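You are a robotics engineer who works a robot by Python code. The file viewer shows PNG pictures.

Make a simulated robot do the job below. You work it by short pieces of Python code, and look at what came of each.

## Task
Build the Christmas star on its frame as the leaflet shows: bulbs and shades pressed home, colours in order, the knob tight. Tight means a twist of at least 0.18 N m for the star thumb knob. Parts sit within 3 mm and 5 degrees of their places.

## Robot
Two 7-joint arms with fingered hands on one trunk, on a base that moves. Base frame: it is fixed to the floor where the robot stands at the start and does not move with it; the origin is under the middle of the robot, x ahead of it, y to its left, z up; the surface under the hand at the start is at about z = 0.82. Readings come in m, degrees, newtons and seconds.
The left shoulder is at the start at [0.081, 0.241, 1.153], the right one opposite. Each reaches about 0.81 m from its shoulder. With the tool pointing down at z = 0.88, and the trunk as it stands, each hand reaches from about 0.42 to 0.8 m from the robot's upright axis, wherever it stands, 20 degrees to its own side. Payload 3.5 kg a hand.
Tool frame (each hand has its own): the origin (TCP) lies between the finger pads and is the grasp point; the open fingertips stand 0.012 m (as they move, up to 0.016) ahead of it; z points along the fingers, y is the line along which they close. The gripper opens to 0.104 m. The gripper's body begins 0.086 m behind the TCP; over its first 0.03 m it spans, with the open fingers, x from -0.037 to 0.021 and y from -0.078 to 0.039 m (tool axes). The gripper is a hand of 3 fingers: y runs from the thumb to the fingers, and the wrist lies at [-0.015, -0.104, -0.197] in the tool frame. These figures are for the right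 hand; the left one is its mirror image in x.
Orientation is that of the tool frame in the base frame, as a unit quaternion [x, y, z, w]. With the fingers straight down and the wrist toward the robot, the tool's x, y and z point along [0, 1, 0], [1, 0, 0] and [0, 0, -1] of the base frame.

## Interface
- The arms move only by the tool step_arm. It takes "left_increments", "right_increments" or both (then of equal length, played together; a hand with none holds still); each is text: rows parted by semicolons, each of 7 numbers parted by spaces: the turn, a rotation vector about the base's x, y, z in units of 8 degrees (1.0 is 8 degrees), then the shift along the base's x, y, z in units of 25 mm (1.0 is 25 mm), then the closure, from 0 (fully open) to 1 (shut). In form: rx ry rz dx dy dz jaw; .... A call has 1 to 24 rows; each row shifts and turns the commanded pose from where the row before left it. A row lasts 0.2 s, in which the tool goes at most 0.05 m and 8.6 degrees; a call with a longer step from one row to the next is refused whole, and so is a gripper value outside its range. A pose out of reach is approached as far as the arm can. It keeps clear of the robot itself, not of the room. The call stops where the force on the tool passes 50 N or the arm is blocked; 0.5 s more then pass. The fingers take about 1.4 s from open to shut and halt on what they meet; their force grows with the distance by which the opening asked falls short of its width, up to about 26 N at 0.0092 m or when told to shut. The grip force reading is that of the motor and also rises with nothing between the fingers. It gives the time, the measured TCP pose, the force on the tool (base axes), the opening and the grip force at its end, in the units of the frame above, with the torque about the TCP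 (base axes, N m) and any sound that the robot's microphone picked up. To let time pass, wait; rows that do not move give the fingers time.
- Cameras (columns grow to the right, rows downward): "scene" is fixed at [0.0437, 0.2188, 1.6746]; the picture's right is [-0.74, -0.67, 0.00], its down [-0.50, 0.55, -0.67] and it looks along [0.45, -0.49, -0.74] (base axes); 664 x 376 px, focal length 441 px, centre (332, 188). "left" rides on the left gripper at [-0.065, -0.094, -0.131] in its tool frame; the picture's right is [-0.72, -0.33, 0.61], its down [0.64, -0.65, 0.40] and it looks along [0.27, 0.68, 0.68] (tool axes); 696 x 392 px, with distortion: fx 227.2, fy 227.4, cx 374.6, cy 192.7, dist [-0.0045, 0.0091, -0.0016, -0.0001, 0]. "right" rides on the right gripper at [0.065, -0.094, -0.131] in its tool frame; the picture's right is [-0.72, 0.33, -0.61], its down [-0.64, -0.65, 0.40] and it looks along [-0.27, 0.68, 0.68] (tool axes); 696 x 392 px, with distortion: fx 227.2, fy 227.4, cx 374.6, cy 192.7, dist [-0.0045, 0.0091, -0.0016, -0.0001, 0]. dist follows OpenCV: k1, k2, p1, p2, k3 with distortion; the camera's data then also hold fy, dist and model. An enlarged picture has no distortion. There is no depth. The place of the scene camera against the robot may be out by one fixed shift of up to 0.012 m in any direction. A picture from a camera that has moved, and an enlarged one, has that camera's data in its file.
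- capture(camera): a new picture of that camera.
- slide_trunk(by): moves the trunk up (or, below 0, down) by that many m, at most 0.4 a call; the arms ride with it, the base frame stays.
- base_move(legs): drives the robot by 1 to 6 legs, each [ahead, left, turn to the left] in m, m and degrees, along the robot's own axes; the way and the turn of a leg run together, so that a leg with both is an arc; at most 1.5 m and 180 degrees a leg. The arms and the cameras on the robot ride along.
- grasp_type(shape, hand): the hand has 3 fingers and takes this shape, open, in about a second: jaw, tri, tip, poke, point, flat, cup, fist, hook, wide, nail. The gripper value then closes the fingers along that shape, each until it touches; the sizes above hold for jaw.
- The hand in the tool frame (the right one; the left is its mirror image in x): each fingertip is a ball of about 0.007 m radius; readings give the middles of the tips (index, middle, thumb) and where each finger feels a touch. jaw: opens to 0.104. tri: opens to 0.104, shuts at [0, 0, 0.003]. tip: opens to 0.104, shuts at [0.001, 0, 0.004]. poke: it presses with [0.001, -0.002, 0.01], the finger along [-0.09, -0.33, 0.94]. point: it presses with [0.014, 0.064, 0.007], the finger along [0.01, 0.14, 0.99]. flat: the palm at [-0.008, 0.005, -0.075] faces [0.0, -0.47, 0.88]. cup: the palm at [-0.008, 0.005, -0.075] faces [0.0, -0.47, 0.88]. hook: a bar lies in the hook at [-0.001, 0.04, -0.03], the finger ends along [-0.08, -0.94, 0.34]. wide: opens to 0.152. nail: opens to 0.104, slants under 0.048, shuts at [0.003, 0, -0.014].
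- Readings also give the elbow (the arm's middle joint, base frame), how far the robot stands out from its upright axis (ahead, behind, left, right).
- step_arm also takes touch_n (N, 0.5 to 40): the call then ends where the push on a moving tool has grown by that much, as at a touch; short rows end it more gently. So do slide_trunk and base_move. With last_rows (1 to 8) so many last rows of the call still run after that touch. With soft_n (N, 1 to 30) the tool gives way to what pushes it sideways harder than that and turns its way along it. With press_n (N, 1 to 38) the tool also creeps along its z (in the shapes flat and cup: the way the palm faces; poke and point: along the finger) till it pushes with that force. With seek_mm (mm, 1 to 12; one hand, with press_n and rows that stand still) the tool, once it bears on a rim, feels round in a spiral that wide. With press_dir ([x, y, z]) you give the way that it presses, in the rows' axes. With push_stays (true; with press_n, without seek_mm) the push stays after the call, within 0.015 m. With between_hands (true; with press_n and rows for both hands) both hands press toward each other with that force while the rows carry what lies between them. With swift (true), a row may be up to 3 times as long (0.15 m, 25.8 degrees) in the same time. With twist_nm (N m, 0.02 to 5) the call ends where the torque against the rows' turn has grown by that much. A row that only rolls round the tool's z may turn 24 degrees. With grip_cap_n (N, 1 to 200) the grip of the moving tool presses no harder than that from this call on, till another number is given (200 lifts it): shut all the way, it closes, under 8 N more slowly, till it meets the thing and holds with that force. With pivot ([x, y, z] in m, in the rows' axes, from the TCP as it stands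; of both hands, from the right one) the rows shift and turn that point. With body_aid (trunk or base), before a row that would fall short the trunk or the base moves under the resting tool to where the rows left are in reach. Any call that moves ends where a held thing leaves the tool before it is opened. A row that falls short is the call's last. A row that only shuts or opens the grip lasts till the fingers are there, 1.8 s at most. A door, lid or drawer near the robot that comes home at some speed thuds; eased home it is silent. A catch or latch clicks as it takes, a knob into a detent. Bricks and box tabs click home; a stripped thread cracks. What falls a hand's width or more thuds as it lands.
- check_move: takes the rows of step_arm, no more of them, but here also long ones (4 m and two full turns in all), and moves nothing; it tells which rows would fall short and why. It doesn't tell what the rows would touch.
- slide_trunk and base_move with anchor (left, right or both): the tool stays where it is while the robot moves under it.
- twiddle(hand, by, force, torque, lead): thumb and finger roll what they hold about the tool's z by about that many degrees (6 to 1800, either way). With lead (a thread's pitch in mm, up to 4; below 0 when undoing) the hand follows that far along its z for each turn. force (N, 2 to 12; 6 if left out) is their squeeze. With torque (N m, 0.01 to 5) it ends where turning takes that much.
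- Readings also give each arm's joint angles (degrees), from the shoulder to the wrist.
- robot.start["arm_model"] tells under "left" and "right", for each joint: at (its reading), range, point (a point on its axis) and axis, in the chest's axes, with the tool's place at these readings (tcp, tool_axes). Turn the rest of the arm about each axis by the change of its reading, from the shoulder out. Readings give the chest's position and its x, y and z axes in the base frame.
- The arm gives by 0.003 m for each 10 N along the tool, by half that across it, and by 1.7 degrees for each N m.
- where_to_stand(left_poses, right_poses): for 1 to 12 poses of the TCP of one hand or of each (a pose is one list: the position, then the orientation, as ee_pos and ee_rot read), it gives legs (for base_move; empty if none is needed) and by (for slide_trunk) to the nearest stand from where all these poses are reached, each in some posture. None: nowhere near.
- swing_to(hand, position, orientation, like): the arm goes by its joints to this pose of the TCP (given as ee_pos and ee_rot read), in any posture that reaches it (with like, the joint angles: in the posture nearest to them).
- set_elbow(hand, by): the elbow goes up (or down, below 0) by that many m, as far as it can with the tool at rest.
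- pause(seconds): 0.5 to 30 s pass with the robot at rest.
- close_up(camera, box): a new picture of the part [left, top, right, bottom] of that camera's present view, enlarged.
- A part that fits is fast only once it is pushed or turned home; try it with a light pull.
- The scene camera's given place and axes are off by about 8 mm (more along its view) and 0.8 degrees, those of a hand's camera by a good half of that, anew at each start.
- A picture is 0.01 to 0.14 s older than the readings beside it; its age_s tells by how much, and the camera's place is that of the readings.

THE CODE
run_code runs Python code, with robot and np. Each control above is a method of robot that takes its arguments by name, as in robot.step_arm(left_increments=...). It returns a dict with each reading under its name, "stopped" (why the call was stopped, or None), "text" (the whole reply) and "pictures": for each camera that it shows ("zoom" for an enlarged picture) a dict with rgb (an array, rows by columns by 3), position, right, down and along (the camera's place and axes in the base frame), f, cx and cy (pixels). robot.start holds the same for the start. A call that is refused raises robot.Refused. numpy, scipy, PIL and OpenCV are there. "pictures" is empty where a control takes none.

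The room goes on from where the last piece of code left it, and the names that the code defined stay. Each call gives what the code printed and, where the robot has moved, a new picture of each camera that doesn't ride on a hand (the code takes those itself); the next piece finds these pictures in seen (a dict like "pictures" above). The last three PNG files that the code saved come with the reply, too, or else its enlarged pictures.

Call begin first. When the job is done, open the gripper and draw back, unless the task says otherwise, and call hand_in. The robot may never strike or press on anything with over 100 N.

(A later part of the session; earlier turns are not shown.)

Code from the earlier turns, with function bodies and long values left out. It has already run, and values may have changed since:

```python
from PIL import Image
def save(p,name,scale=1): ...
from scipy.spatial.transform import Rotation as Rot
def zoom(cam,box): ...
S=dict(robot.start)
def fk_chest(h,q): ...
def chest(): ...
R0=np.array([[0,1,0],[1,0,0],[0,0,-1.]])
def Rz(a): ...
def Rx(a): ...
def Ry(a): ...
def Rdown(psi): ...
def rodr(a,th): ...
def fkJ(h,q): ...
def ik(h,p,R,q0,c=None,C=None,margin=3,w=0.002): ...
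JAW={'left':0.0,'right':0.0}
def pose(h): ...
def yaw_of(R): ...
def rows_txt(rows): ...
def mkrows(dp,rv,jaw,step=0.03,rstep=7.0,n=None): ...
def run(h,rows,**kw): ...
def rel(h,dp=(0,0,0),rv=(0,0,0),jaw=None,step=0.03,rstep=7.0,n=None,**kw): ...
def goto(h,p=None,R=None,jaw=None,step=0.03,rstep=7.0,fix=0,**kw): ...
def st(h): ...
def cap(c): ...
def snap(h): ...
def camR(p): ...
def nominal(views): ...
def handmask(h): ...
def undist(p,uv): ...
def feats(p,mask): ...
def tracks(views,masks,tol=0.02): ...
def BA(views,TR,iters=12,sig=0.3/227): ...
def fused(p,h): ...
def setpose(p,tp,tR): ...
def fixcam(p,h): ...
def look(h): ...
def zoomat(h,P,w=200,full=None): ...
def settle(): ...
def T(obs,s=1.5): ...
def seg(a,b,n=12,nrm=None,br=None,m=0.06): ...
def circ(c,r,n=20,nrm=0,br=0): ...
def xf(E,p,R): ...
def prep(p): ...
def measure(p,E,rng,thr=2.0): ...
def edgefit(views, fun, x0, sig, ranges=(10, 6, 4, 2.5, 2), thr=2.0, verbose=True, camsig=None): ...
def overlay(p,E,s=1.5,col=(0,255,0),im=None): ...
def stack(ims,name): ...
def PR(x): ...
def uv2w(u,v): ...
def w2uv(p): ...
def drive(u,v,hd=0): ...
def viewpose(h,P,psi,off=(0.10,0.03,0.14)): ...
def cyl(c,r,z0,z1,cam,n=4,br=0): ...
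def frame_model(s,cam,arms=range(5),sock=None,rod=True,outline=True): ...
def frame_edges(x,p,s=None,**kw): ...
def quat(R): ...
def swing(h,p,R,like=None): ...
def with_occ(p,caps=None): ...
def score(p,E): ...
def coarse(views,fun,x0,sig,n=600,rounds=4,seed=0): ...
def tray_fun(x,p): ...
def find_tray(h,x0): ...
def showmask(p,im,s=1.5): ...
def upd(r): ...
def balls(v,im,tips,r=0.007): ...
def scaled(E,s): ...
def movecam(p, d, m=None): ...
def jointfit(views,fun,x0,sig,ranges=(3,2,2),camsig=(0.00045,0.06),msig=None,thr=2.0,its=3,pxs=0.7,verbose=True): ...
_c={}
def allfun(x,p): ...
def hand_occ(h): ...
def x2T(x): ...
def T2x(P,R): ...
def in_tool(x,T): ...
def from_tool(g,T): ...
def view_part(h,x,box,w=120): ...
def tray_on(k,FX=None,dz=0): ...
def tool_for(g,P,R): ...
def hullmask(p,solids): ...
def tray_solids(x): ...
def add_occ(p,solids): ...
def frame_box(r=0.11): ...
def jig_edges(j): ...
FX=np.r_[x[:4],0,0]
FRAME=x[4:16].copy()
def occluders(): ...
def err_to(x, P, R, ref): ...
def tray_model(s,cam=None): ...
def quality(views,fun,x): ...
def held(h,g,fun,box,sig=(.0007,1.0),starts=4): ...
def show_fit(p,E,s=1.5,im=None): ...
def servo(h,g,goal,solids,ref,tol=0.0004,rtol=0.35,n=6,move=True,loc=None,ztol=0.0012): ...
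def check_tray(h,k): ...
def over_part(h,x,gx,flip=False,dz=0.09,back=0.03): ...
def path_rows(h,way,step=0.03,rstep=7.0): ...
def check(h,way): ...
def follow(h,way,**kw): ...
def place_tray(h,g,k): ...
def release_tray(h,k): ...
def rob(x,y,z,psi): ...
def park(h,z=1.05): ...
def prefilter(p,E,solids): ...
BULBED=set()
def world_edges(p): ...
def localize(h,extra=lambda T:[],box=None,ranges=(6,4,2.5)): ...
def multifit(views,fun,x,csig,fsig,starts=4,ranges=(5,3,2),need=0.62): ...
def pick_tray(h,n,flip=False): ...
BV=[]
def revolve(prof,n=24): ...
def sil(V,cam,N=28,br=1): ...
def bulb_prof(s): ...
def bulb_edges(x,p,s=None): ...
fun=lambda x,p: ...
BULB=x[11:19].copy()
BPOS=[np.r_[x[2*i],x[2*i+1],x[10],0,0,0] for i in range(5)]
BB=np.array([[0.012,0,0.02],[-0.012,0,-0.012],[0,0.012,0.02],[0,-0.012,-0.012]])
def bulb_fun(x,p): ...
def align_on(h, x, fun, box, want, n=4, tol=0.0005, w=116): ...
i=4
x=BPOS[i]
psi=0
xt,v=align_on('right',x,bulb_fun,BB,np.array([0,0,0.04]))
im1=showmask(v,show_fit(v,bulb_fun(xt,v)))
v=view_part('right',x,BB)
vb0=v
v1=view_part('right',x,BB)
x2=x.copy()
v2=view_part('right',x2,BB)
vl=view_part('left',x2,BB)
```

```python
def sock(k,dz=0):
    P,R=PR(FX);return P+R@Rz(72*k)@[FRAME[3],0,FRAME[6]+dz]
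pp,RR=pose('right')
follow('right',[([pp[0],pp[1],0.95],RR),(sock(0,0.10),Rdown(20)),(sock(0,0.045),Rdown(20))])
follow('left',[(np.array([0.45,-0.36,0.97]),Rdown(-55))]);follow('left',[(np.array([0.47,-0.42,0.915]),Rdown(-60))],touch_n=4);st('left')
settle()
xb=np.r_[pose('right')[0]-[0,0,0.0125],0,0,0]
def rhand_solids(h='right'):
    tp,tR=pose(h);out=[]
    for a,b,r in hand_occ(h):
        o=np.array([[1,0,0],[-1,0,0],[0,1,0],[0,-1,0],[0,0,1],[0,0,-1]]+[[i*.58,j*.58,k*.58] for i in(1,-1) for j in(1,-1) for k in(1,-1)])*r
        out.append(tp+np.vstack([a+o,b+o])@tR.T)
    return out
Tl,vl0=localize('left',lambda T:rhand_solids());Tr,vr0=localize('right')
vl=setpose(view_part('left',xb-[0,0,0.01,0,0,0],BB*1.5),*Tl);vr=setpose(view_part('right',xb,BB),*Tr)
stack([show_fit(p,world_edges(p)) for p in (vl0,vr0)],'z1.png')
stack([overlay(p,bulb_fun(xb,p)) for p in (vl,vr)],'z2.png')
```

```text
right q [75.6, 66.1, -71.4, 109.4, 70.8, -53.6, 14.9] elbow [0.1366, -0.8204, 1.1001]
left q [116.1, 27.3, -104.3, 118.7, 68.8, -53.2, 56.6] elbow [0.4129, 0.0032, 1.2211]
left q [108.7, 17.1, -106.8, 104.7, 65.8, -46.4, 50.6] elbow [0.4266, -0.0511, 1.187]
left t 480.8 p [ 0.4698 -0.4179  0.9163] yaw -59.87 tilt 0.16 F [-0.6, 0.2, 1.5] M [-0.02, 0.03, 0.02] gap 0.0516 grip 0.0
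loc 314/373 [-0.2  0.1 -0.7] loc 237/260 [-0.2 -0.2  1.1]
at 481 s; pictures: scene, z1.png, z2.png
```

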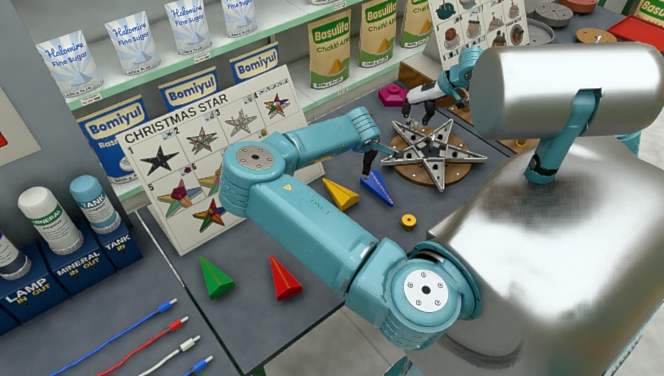

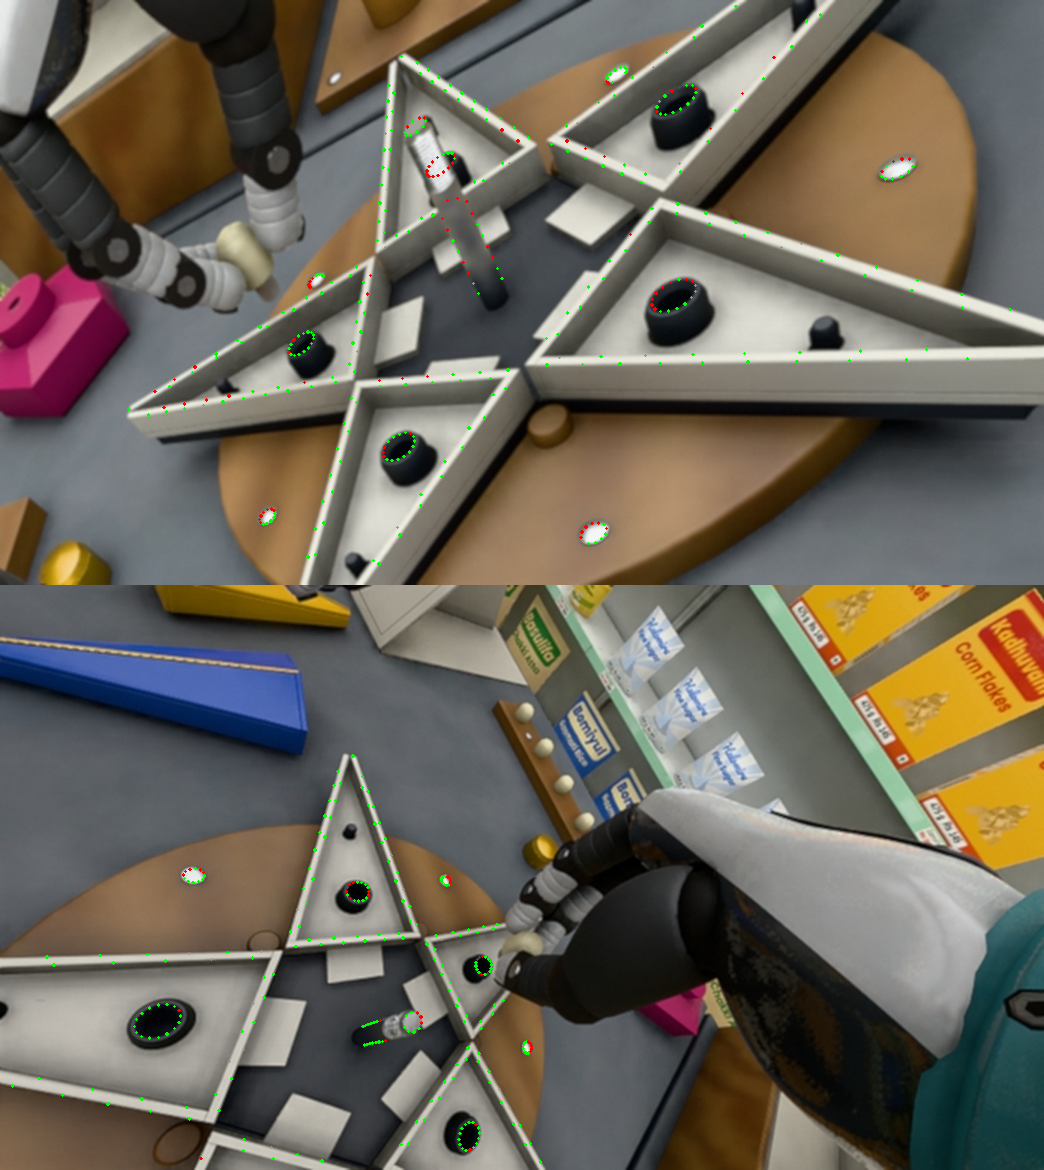

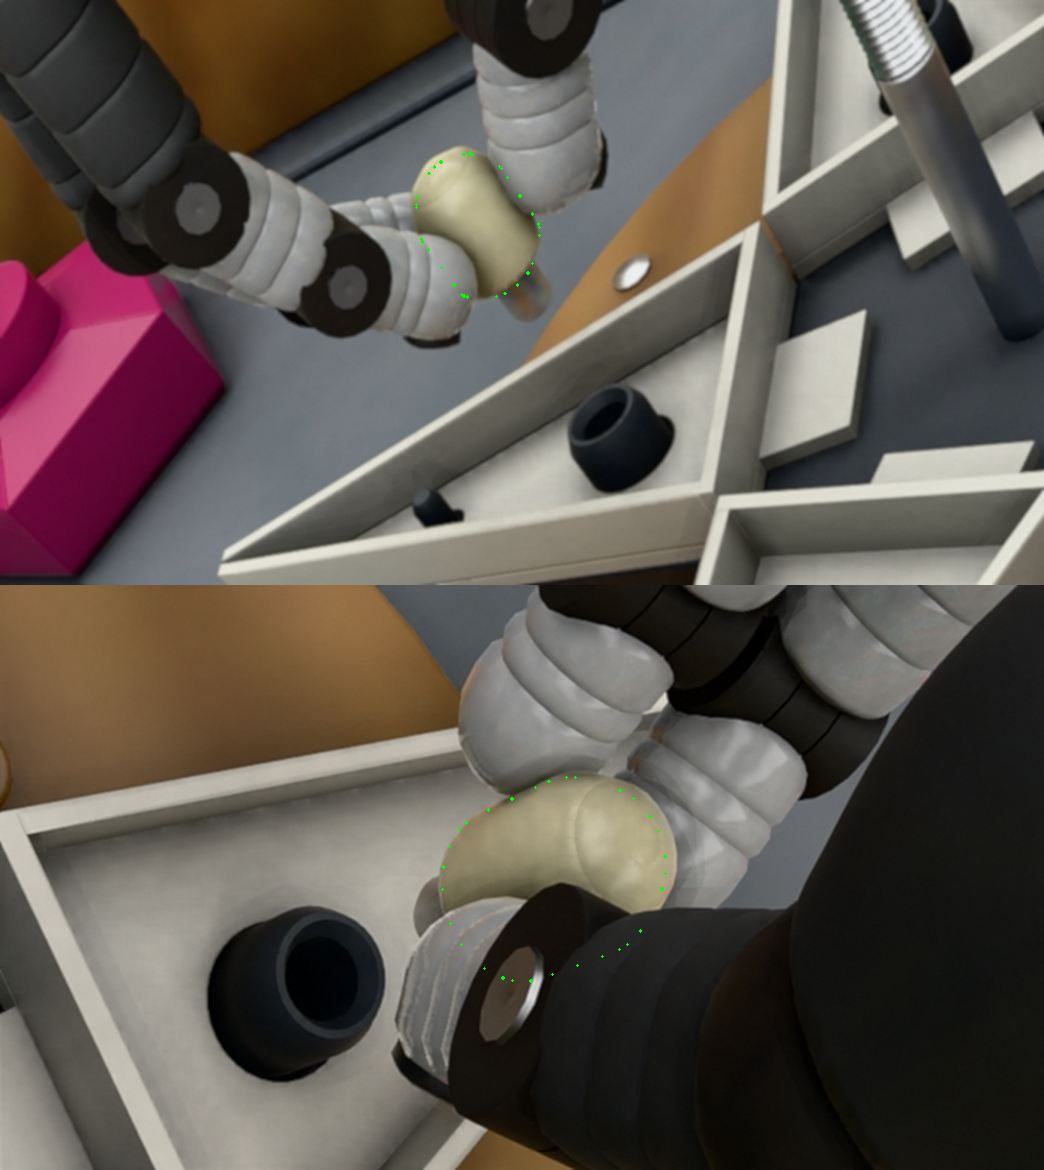

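```python
def spheres(h,T=None,shrink=0.0):
    tp,tR=pose(h) if T is None else T;C=[];Rr=[]
    for a,b,r in hand_occ(h):
        for t in np.linspace(0,1,8): C.append(tp+tR@(a+(b-a)*t));Rr.append(r-shrink)
    return np.array(C),np.array(Rr)
def depth_occ(p,sph,slack=0.002):
    C=np.vstack([s[0] for s in sph]);Rr=np.concatenate([s[1] for s in sph]);o=p['position'].copy();q=dict(p)
    def occ(P,uv):
        d=P-o;L=np.linalg.norm(d,axis=1);d=d/L[:,None];t=d@(C-o).T;dist2=((C-o)**2).sum(1)[None]-t**2
        return ((dist2<Rr**2)&(t<L[:,None]+slack)&(t>0)).any(1)
    q['occ']=occ;return q
def bulb_edges(x,p,s=None):
    s=BULB if s is None else s;P,R=PR(x);c=R.T@(p['position']-P);k=s.tobytes()
    if k not in _c:_c[k]=(revolve(bulb_prof(s[:8]),48),revolve([(0,s[8]),(-s[9]+0.0008,s[8]),(-s[9],s[8]-0.0008)],48))
    body=np.vstack([sil(_c[k][0],c,28,0),cyl([0,0],s[0],s[1],s[2],c,5,0)])
    if len(x)>6 and x[6]==0: return xf(body,P,R)
    st_=np.vstack([sil(_c[k][1],c,20,0),cyl([0,0],s[8],-s[9]+0.001,-0.001,c,5,0)])
    # hide stem points behind the body and body points in front of the stem
    def inside(Q,V):
        d=V.mean(0)-c;d/=np.linalg.norm(d);e1=np.cross(d,[0,0,1.]);e1/=np.linalg.norm(e1);e2=np.cross(d,e1);f=lambda W:np.c_[(W-c)@e1,(W-c)@e2]/((W-c)@d)[:,None]
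        an=np.linspace(0,2*np.pi,24,endpoint=False);D=np.c_[np.cos(an),np.sin(an)];return ((f(Q)@D.T)<(f(V)@D.T).max(0)+0.001).all(1)
    hid=inside(st_[:,:3],_c[k][0]);st_[hid,6:9]=st_[hid,:3]-c
    return xf(np.vstack([body,st_]),P,R)
BULB=np.r_[7.45,3.0,13.6,17.6,5.6,20.2,2.3,4.8,4,9]/1000
vL=depth_occ(vl,[spheres('right',Tr,0.001)]);vR=depth_occ(vr,[spheres('right',Tr,0.001)])
vb=depth_occ(vb0,[spheres('right',vb0['T'],0.001)]);vb['occ']=lambda P,uv:uv[:,1]>400
for p in BV:p['who']=0
vb['who']=1;vL['who']=vR['who']=2
def fun(x,p):
    if p['who']==0: return np.vstack([bulb_edges(np.r_[b[:2],x[10],0,0,0,0],p,x[:10]) for b in BPOS])
    if p['who']==1: return bulb_edges(np.r_[x[11:13],x[10],0,0,0,0],p,x[:10])
    return bulb_edges(x[13:19],p,x[:10])
x0=np.r_[BULB,0.8337,BPOS[4][:2],xb]
x,sd,vs,info=jointfit(BV+[vb,vL,vR],fun,x0,[.0005]*7+[0.0001,.001,.002]+[.0005,.001,.001]+[.001,.001,.001,0,5,5],ranges=(12,8,5,3,2),camsig=(0.0002,0.03),thr=1.0)
print((x[:10]*1000).round(2),x[10:].round(4),sd[13:].round(4))
stack([show_fit(p,fun(x,p)) for p in vs[-2:]],'z1.png');show_fit(vs[-3],fun(x,vs[-3])).save('z2.png')
```

```text
inl ['184/190', '162/179', '170/176', '109/114', '33/38', '28/36', '21/27'] med 0.14
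[ 7.46  3.16 13.3  17.31  5.46 19.78  2.    4.71  3.55  8.22] [ 0.8343  0.6665 -0.6503  0.4792 -0.6443  0.8855  0.      3.1054  1.3142] [2.000e-04 2.000e-04 3.000e-04 0.000e+00 4.635e-01 3.264e-01]
at 481 s; pictures: z1.png, z2.png
```

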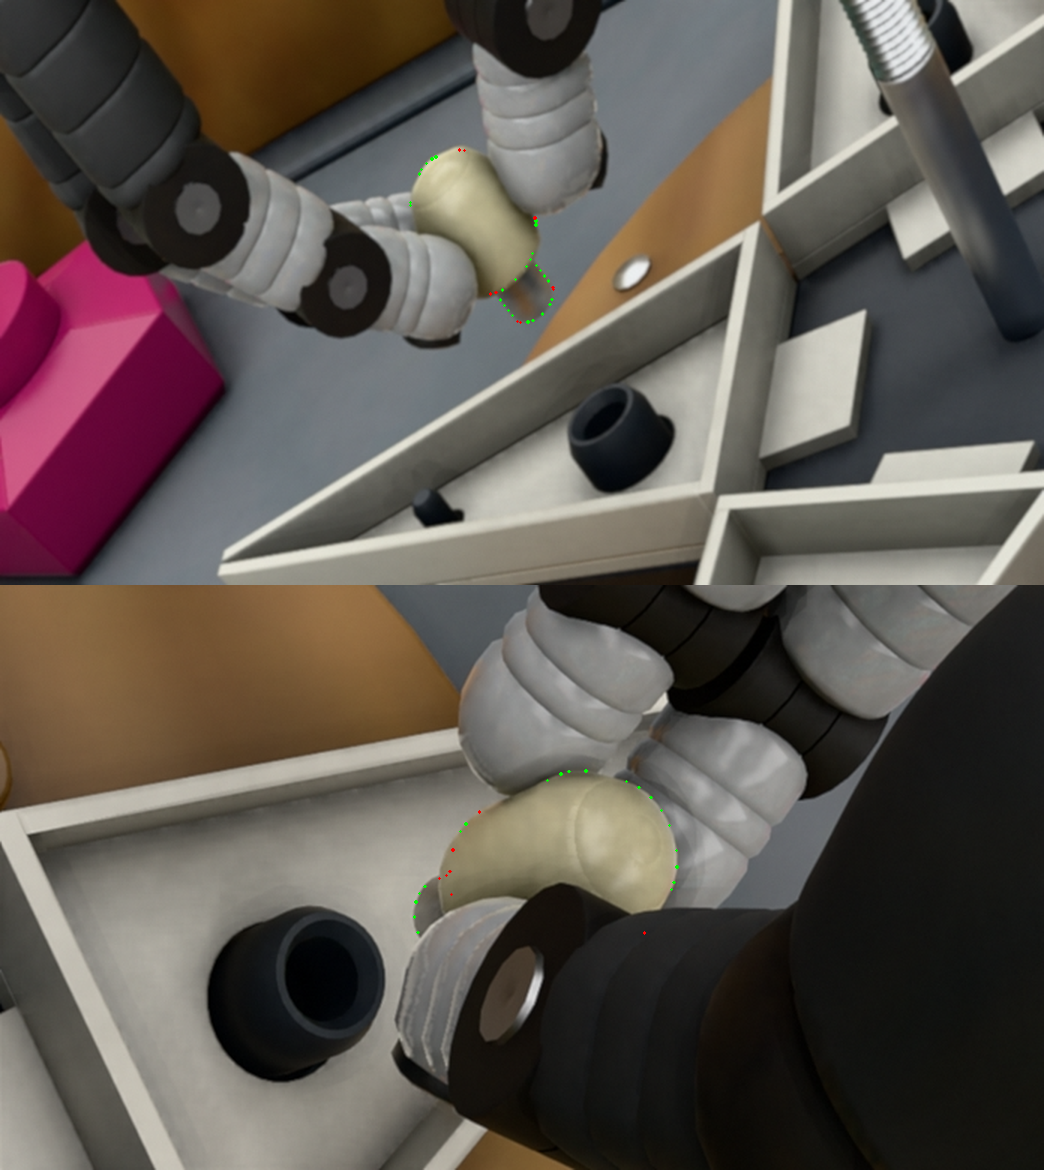

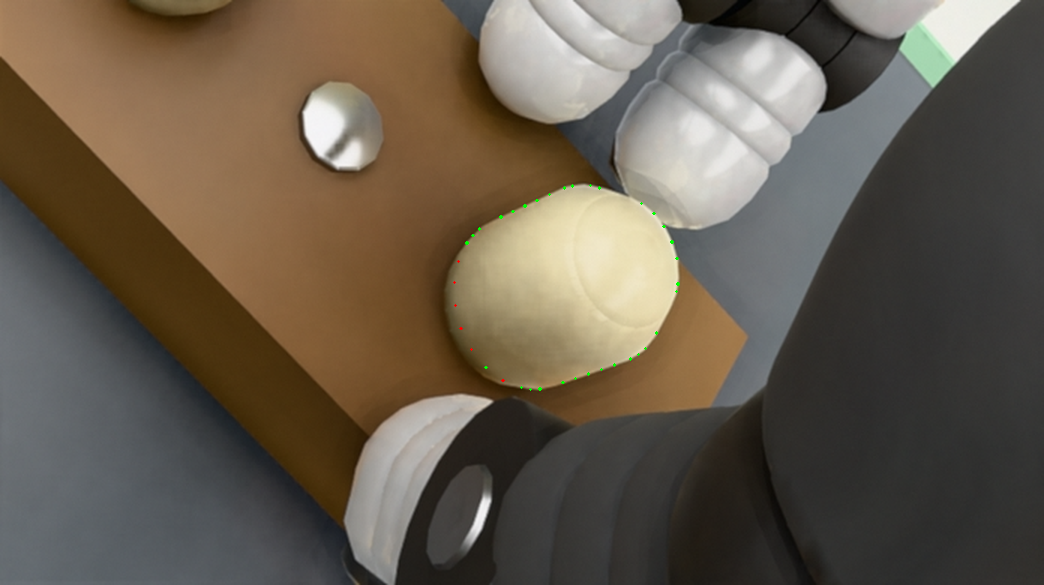

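```python
BULB=np.r_[7.46,4.1,14.3,18.3,5.46,20.8,2.0,4.8,3.6,7.4]/1000;ZB=0.8333
for b in BPOS:b[2]=ZB
def bulb_fun(x,p): return bulb_edges(x,p)
def see_bulb(xb,show='z1.png',heldflag=True):
    settle();Tl,_=localize('left',lambda T:rhand_solids());Tr,_=localize('right')
    if xb is None: xb=from_tool(gb,Tr)
    sp=[spheres('right',Tr,0.001)]
    vl=depth_occ(setpose(view_part('left',xb,BB*1.5),*Tl),sp);vr=depth_occ(setpose(view_part('right',xb,BB),*Tr),sp)
    x,sd,vs,info=jointfit([vl,vr],bulb_fun,xb,[.001,.001,.001,0,4,4],ranges=(14,9,5,3,2),camsig=(0.00015,0.02),thr=1.0)
    stack([show_fit(p,bulb_fun(x,p)) for p in vs],show);print('bulb',x.round(4))
    return x,Tr
xb=x[13:19].copy();xb[2]-=0.001
xb,Tr=see_bulb(xb,'z2.png');gb=in_tool(xb,Tr);print(gb[0])
def bulb_goal(k,dz,g):
    P,R=PR(from_tool(g,pose('right')));z=R[:,2];rv=np.cross(z,[0,0,1.]);return sock(k,dz),Rot.from_rotvec(rv).as_matrix()@R
nosol=lambda x:[]
sref=np.array([0,0,-0.007])
T_,v2,xt=servo('right',gb,bulb_goal(0,0.011,gb),nosol,sref,tol=0.0005,rtol=0.6)
xb,Tr=see_bulb(None);P,R=PR(xb);print('stem err',((sock(0,0.004)-(P+R@sref))*1000).round(2))
```

```text
loc 312/373 [-0.2  0.1 -0.7] loc 237/260 [-0.2 -0.2  1.1] inl ['23/37', '21/29'] med 0.32
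bulb [ 0.479  -0.6442  0.8849  0.      2.1579  1.2133]
[ 8.99234900e-04 -8.97597210e-05  1.34738357e-02]
loc 239/260 [-0.2 -0.2  1.1]  err mm [  2.29  -1.45 -20.05] deg [-1.22 -2.16 -0.06]
loc 211/240 [-0.1  0.3  1.1]  err mm [-0.04 -1.08 -1.92] deg [ 0.05 -0.5  -0.04]
loc 214/240 [-0.6 -0.9  0. ]  err mm [-0.13  1.05  0.91] deg [ 0.05 -0.44 -0.03]
loc 213/237 [1.2 0.3 0.3]  err mm [-0.21 -0.38 -0.22] deg [ 0.1  -0.49 -0.02]
loc 287/354 [-0.2  0.  -0.6] loc 213/237 [1.3 0.3 0.3] inl ['24/39', '20/29'] med 0.57
bulb [ 0.4812 -0.6453  0.8649 -0.0583 -0.3322 -0.2809]
stem err [-0.25 -0.22 -0.05]
at 487 s; pictures: scene, z2.png, z1.png
```

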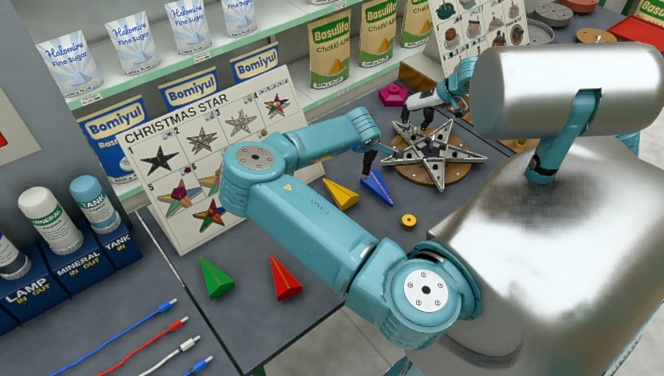

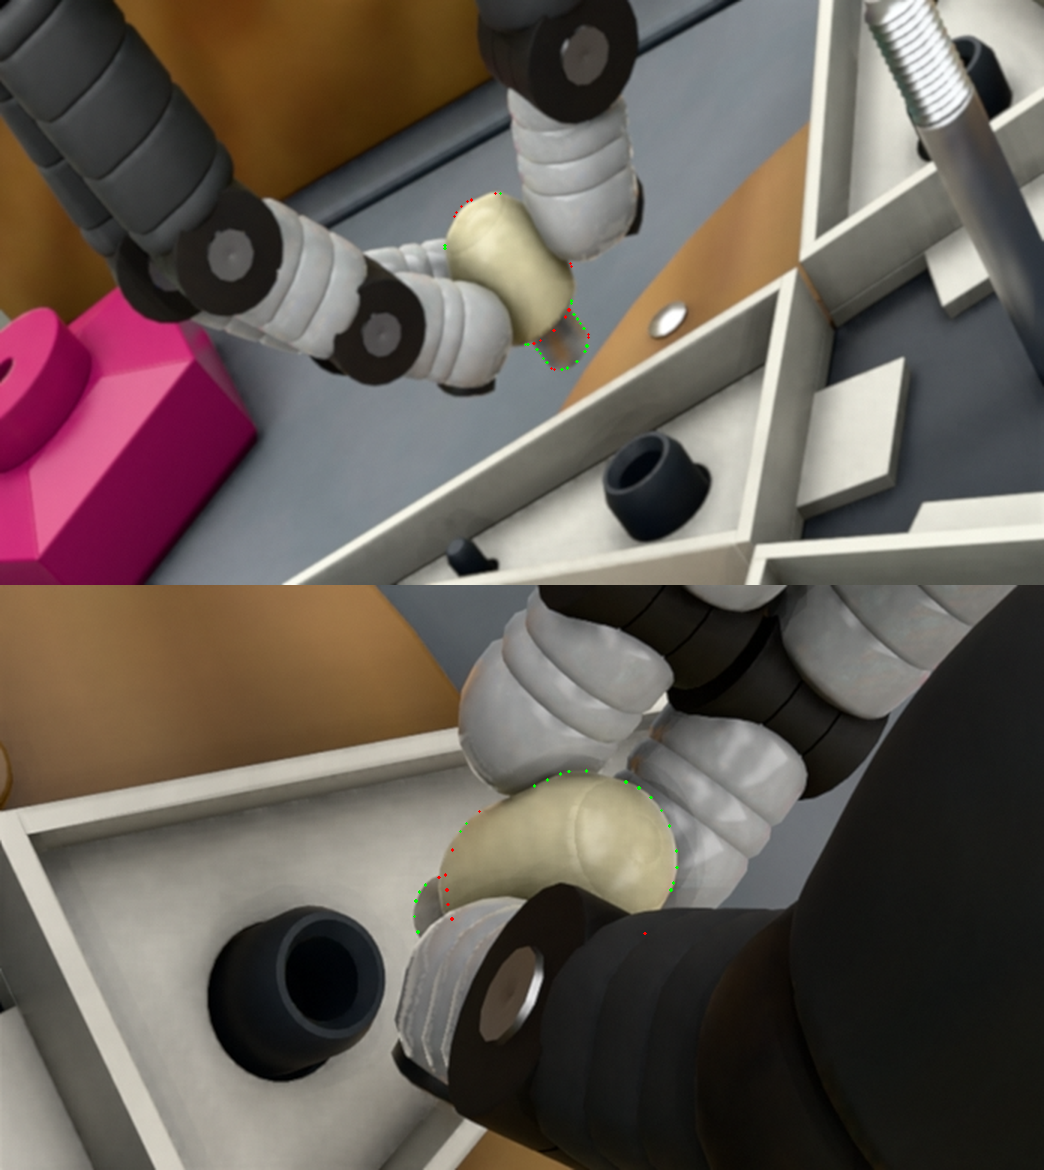

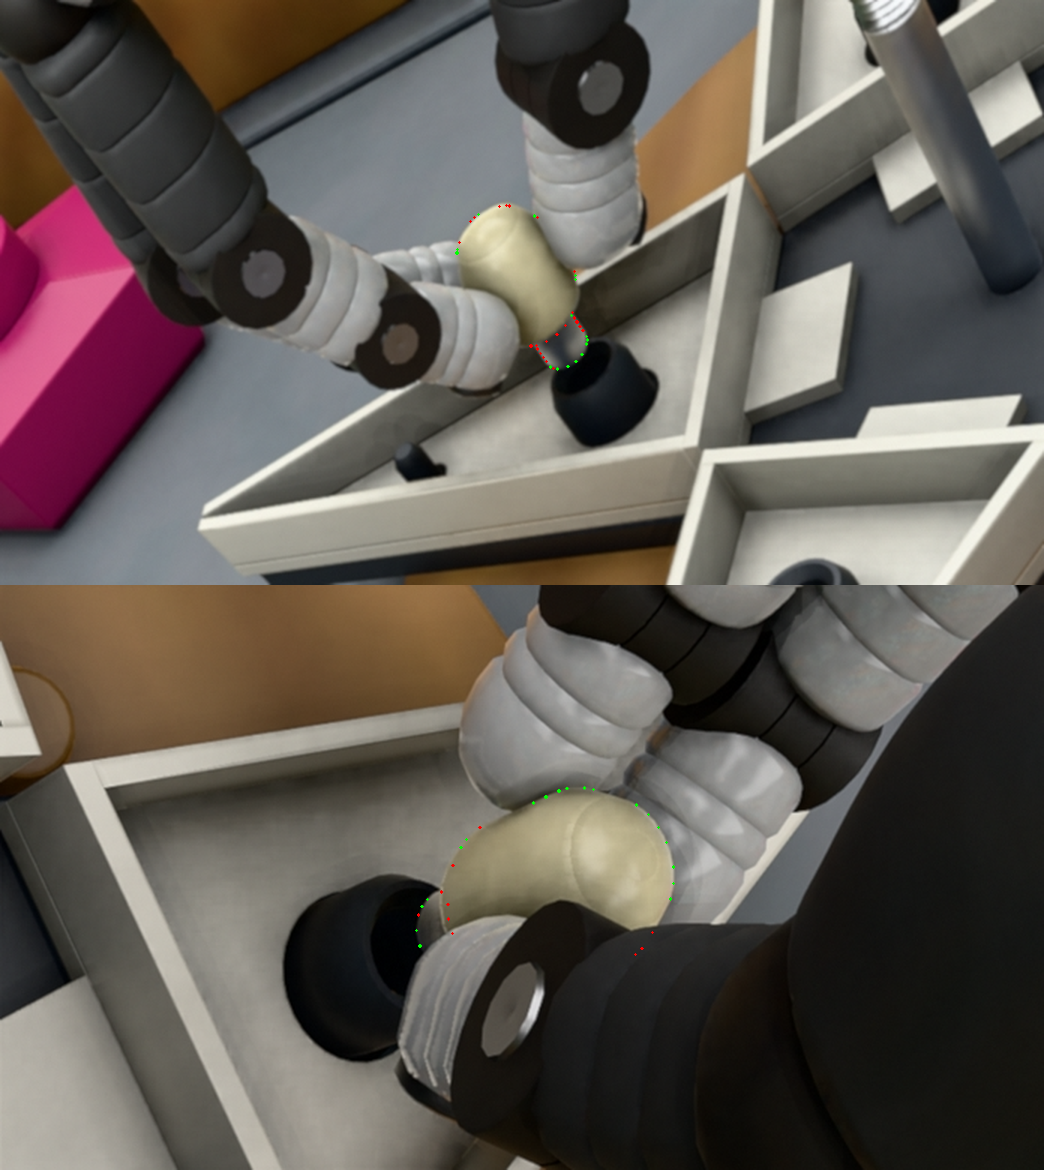

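```python
gb=in_tool(xb,Tr)
def extra(r): 
    known=('left_','right_','t:','trunk','robot x','stands','chest')
    return [l for l in r['text'].split('\n') if not l.startswith(known)]
r=rel('right',(0,0,-0.014),step=0.001,touch_n=2.5);st('right');print(S.get('right_touch'),extra(r))
xb,Tr=see_bulb(None);print('above seat',((xb[:3]-sock(0))*1000).round(2),in_tool(xb,Tr)[0])
```

```text
STOP stopped in row 14 (right hand): the force on the tool changed by as much as was asked; the commanded pose now lies on the row's line, as far along as the tool got
right t 490.5 p [ 0.4807 -0.6457  0.8641] yaw 20.22 tilt 2.18 F [0.3, -0.4, -0.3] M [0.03, 0.01, 0.01] gap 0.0079 grip 5.6
[[0.0049, 0.007, 0.0022], [-0.0058, 0.0053, 0.0036], [-0.0004, -0.007, 0.003]] ["right joints allow a turn about the tool's z of: [150.0, -170.0]", 'heard: snap', "stopped in row 14 (right hand): the force on the tool changed by as much as was asked; the commanded pose now lies on the row's line, as far along as the tool got"]
loc 275/335 [-0.2  0.1 -0.7] loc 198/232 [0.3 0.1 1. ] inl ['21/38', '21/29'] med 0.34
bulb [ 0.4796 -0.6454  0.8528 -0.0513  5.1152 -0.1861]
above seat [-1.42  0.19 -1.07] [ 0.00098454 -0.00113479  0.01311175]
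at 491 s; pictures: scene, z1.png
```

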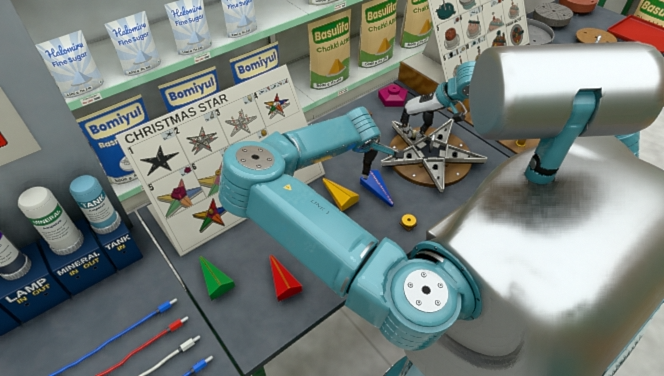

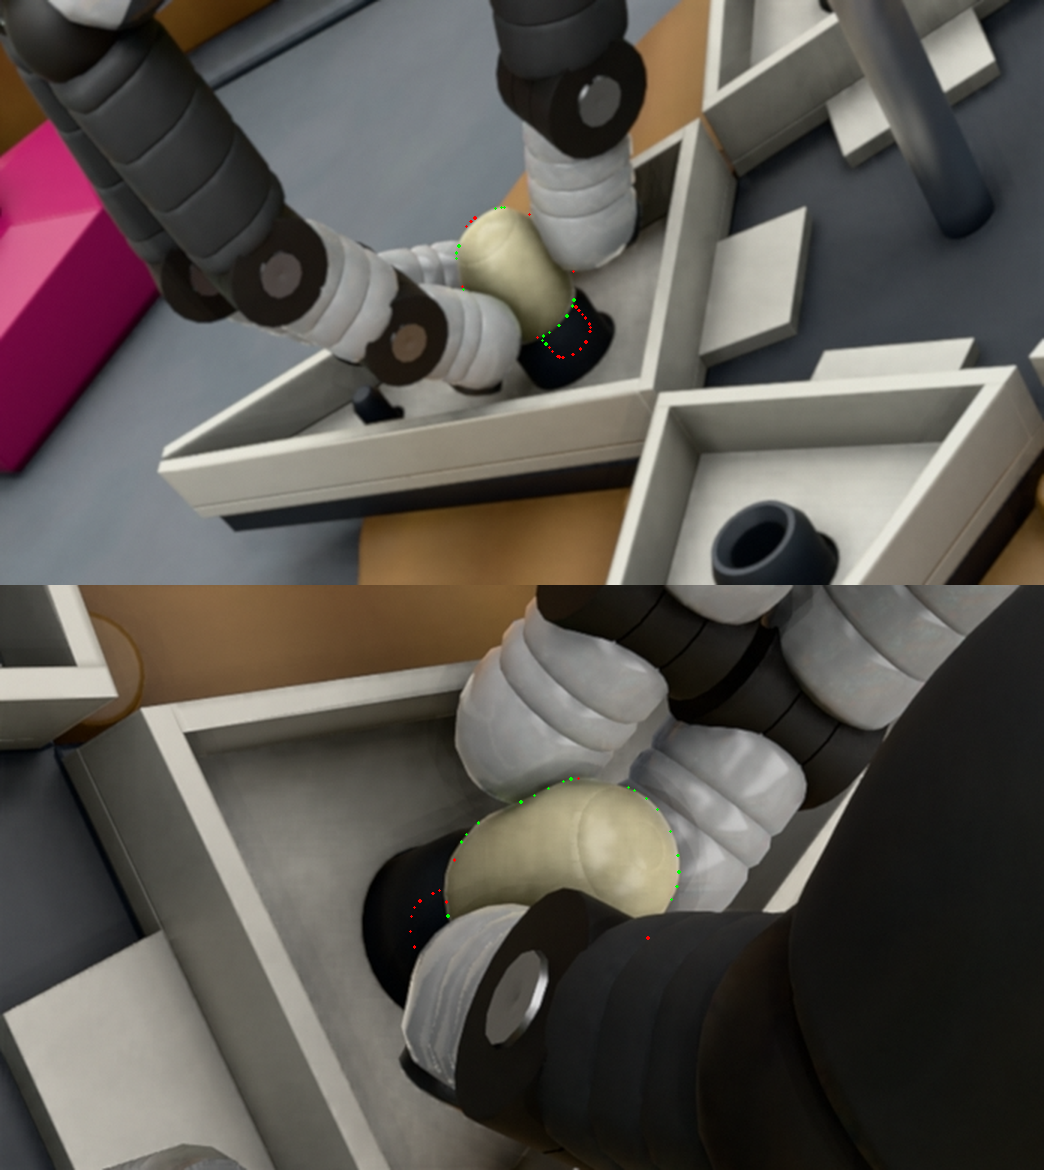

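```python
r=rel('right',(0,0,-0.003),step=0.0005,touch_n=4);st('right');print(extra(r)[1:]);settle();st('right')
r=rel('right',(0,0,0.0035),step=0.0005,touch_n=3);st('right');print(extra(r)[1:]);settle();st('right')
vl=view_part('left',xb,BB*1.5);save(vl,'z2.png',1.5)
```

```text
right t 492.4 p [ 0.4804 -0.6456  0.8641] yaw 20.23 tilt 2.29 F [0.0, -1.0, 4.8] M [-0.03, 0.01, -0.01] gap 0.0072 grip 6.1
[]
right t 492.9 p [ 0.4804 -0.6456  0.8641] yaw 20.23 tilt 2.29 F [0.2, -0.9, 4.0] M [-0.04, -0.02, 0.01] gap 0.0072 grip 5.6
right t 494.8 p [ 0.4795 -0.6455  0.8649] yaw 20.22 tilt 2.18 F [0.5, 0.4, -0.4] M [-0.01, 0.02, -0.03] gap 0.0077 grip 4.8
[]
right t 495.3 p [ 0.4795 -0.6454  0.865 ] yaw 20.22 tilt 2.18 F [0.0, 0.5, -1.5] M [0.03, -0.02, -0.03] gap 0.0077 grip 3.9
at 495 s; pictures: scene, z2.png
```

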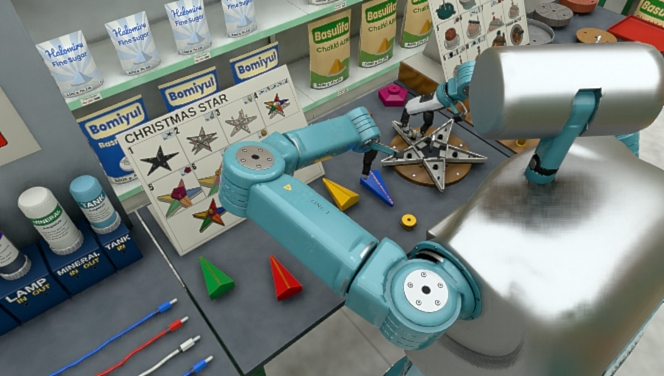

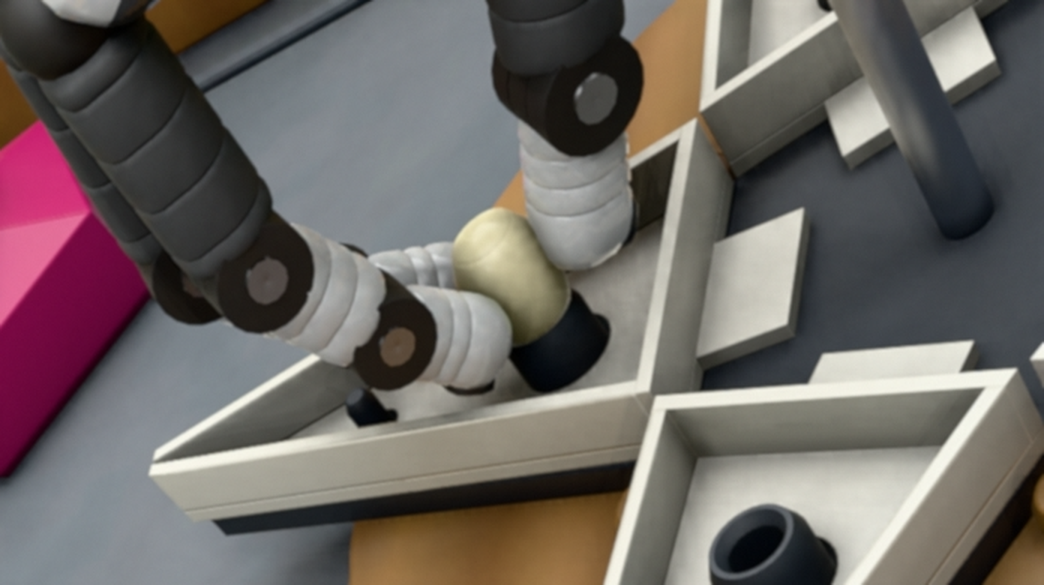

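```python
def release_bulb(k):
    rel('right',jaw=0.76);rel('right',n=2);rel('right',(0,0,0.03),step=0.006);BULBED.add(k);settle()
    Tl,_=localize('left',lambda T:rhand_solids());Tr,_=localize('right');sp=[spheres('right',Tr,0.001)]
    xb=np.r_[sock(k,-0.001),0,0,0,0]
    vl=depth_occ(setpose(view_part('left',xb,BB*1.5),*Tl),sp);vr=depth_occ(setpose(view_part('right',xb,BB),*Tr),sp)
    x,sd,vs,info=jointfit([vl,vr],bulb_fun,xb,[.001,.001,.001,0,4,4,0],ranges=(12,8,5,3,2),camsig=(0.00015,0.02),thr=1.0)
    stack([show_fit(p,bulb_fun(x,p)) for p in vs],'z2.png');print('bulb',k,'off',((x[:3]-sock(k))*1000).round(2),'tilt',x[4:6].round(1))
release_bulb(0)
```

```text
loc 301/357 [ 0.3  0.2 -0.5] loc 232/245 [0.5 0.3 0.1] inl ['30/38', '27/32'] med 0.34
bulb 0 off [-0.79  0.5  -1.05] tilt [2.5 0.9]
at 499 s; pictures: scene, z2.png
```

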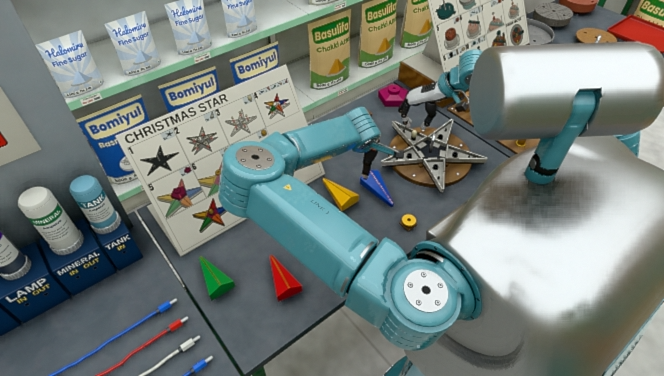

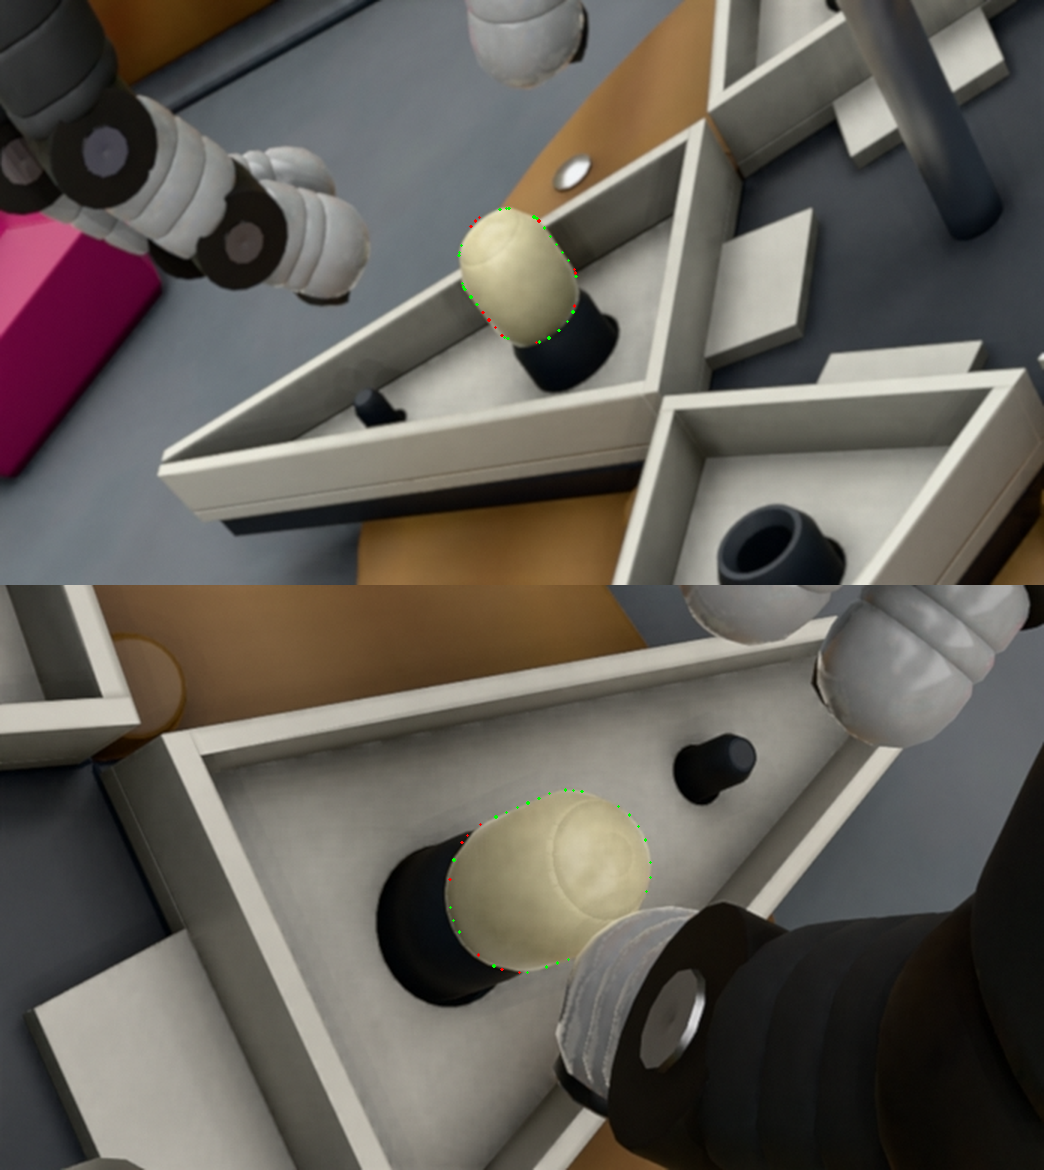

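```python
def left_away(): 
    pp,RR=pose('left');follow('left',[([pp[0]-0.02,pp[1]+0.03,0.97],RR),(np.array([0.42,-0.22,1.0]),Rdown(-45))])
def left_watch(pos=(0.47,-0.42,0.915),psi=-60):
    follow('left',[(np.array(pos)+[-0.02,0.04,0.055],Rdown(psi))]);follow('left',[(np.array(pos),Rdown(psi))],touch_n=4)
def pick_bulb(i,psi=8):
    x=np.r_[BPOS[i],0];pp,RR=pose('right')
    if not follow('right',[([pp[0],pp[1],0.95],RR),(x[:3]+[0,0,0.11],Rdown(psi))],jaw=0.74): return False
    goto('right',x[:3]+[0,0,0.04],Rdown(psi),step=0.012);goto('right',x[:3]+[0,0,0.036],Rdown(psi))
    r=rel('right',(0,0,-0.013),step=0.004,touch_n=2)
    if r['stopped']: return False
    for n in range(4):
        settle();v=view_part('right',x,BB,116);v=depth_occ(v,[spheres('right',v['T'],0.001)])
        xt,sd,_=edgefit([v],bulb_fun,x,[.002,.002,.0002,0,0,0,0],ranges=(20,12,6,3),verbose=False)
        e=in_tool(xt,v['T'])[0];print(' bulb in tool',(e*1000).round(2),round(quality([v],bulb_fun,xt)))
        d=v['T'][1]@np.r_[e[:2]-[0,0.0003],0]
        if np.linalg.norm(d)<0.0007 or n==3: break
        rel('right',d*0.75)
    r=rel('right',(0,0,0.0135-e[2]),step=0.001,touch_n=1.5)
    if r['stopped']: rel('right',(0,0,0.001))
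    rel('right',jaw=1.0,grip_cap_n=6);rel('right',n=4);st('right');print(S.get('right_touch'))
    r=rel('right',(0,0,0.016),step=0.001,touch_n=5);rel('right',(0,0,0.02),step=0.005);st('right');print(S.get('right_touch'))
    return S.get('right_touch') is not None and not r['stopped']
GB0=(np.array([0.0005,-0.0002,0.0135]),R0.T@Rz(-20))
def bring_bulb(k,psi=20,watch=((0.47,-0.42,0.915),-60)):
    global gb
    pp,RR=pose('right')
    if not follow('right',[([pp[0],pp[1],0.95],RR),(sock(k,0.10),Rdown(psi)),(sock(k,0.04),Rdown(psi))]): return False
    left_watch(*watch);gb=(GB0[0],Rdown(psi).T)
    xb,Tr=see_bulb(None,'z2.png');gb=in_tool(xb,Tr);print('in tool',(gb[0]*1000).round(2))
    servo('right',gb,bulb_goal(k,0.011,gb),nosol,sref,tol=0.0005,rtol=0.6)
    xb,Tr=see_bulb(None);P,R=PR(xb);e=sock(k,0.004)-(P+R@sref);print('stem err',(e*1000).round(2));gb=in_tool(xb,Tr)
    return np.linalg.norm(e[:2])<0.001 and np.hypot(*xb[4:6])<3
def push_bulb(k):
    r=rel('right',(0,0,-0.018),step=0.001,touch_n=5);st('right');ex=extra(r);print(ex[1:]);snap=any('snap' in l for l in ex)
    if not snap:
        r=rel('right',(0,0,-0.003),step=0.0005,touch_n=4);st('right');ex=extra(r);print(ex[1:]);snap=any('snap' in l for l in ex)
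    return snap
left_away()
if pick_bulb(3): print(bring_bulb(1))
```

```text
left q [123.0, 56.1, -104.0, 141.7, 71.4, -60.8, 58.0] elbow [0.3404, 0.1386, 1.2238]
right q [89.9, 27.1, -71.2, 57.2, 67.8, -60.4, 11.5] elbow [0.3014, -0.6943, 1.1123]
 bulb in tool [-0.21  1.15 24.8 ] 26
 bulb in tool [ 0.86  0.3  24.5 ] 26
 bulb in tool [ 0.89  0.34 24.43] 26
 bulb in tool [-0.09  1.33 26.06] 25
STOP stopped in row 13 (right hand): the force on the tool changed by as much as was asked; the commanded pose now lies on the row's line, as far along as the tool got
right t 517.4 p [ 0.6706 -0.6066  0.8488] yaw 8.03 tilt 0.26 F [-0.4, 0.2, 0.0] M [0.0, -0.01, 0.02] gap 0.0057 grip 5.8
[[0.0039, 0.0067, 0.0042], [-0.0054, 0.0069, 0.0052], [-0.0005, -0.0056, 0.0032]]
right t 522.1 p [ 0.6707 -0.6061  0.8835] yaw 8.03 tilt 0.26 F [0.5, -0.3, 0.1] M [0.02, -0.01, -0.01] gap 0.0057 grip 6.5
[[0.0052, 0.0067, 0.0046], [-0.005, 0.0072, 0.005], [0.0001, -0.006, 0.0027]]
right q [71.9, 63.0, -71.0, 122.5, 57.4, -59.3, 32.7] elbow [0.1461, -0.814, 1.0909]
left q [114.2, 24.7, -103.7, 115.2, 70.7, -50.8, 50.6] elbow [0.4149, -0.0068, 1.2213]
left q [105.9, 16.3, -105.9, 102.8, 64.4, -46.9, 49.6] elbow [0.4274, -0.0535, 1.1812]
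loc 238/286 [ 0.2 -0.2 -0.2] loc 168/185 [-0.2  0.6  0.3] inl ['23/29', '18/23'] med 0.47
bulb [ 0.4481 -0.5757  0.8804 -0.065   1.4822  0.2113]
in tool [ 0.15  1.22 13.75]
loc 165/185 [-0.3  0.6  0.3]  err mm [ -1.35  -0.3  -15.52] deg [-0.21 -1.48  0.01]
loc 154/170 [ 1.  -0.   0.3]  err mm [-0.09  1.93 -0.62] deg [ 0.26  0.2  -0.03]
loc 149/166 [ 0.8 -0.  -0.1]  err mm [-0.45  0.06 -0.55] deg [ 0.29  0.21 -0.04]
loc 216/256 [ 0.2 -0.3 -0. ] loc 147/166 [ 0.7  0.  -0. ] inl ['23/29', '17/24'] med 0.59
bulb [ 0.4471 -0.576   0.8655 -0.0196 -0.7507 -0.0216]
stem err [-0.6   0.02 -0.64]
True
at 536 s; pictures: scene, z2.png, z1.png
```

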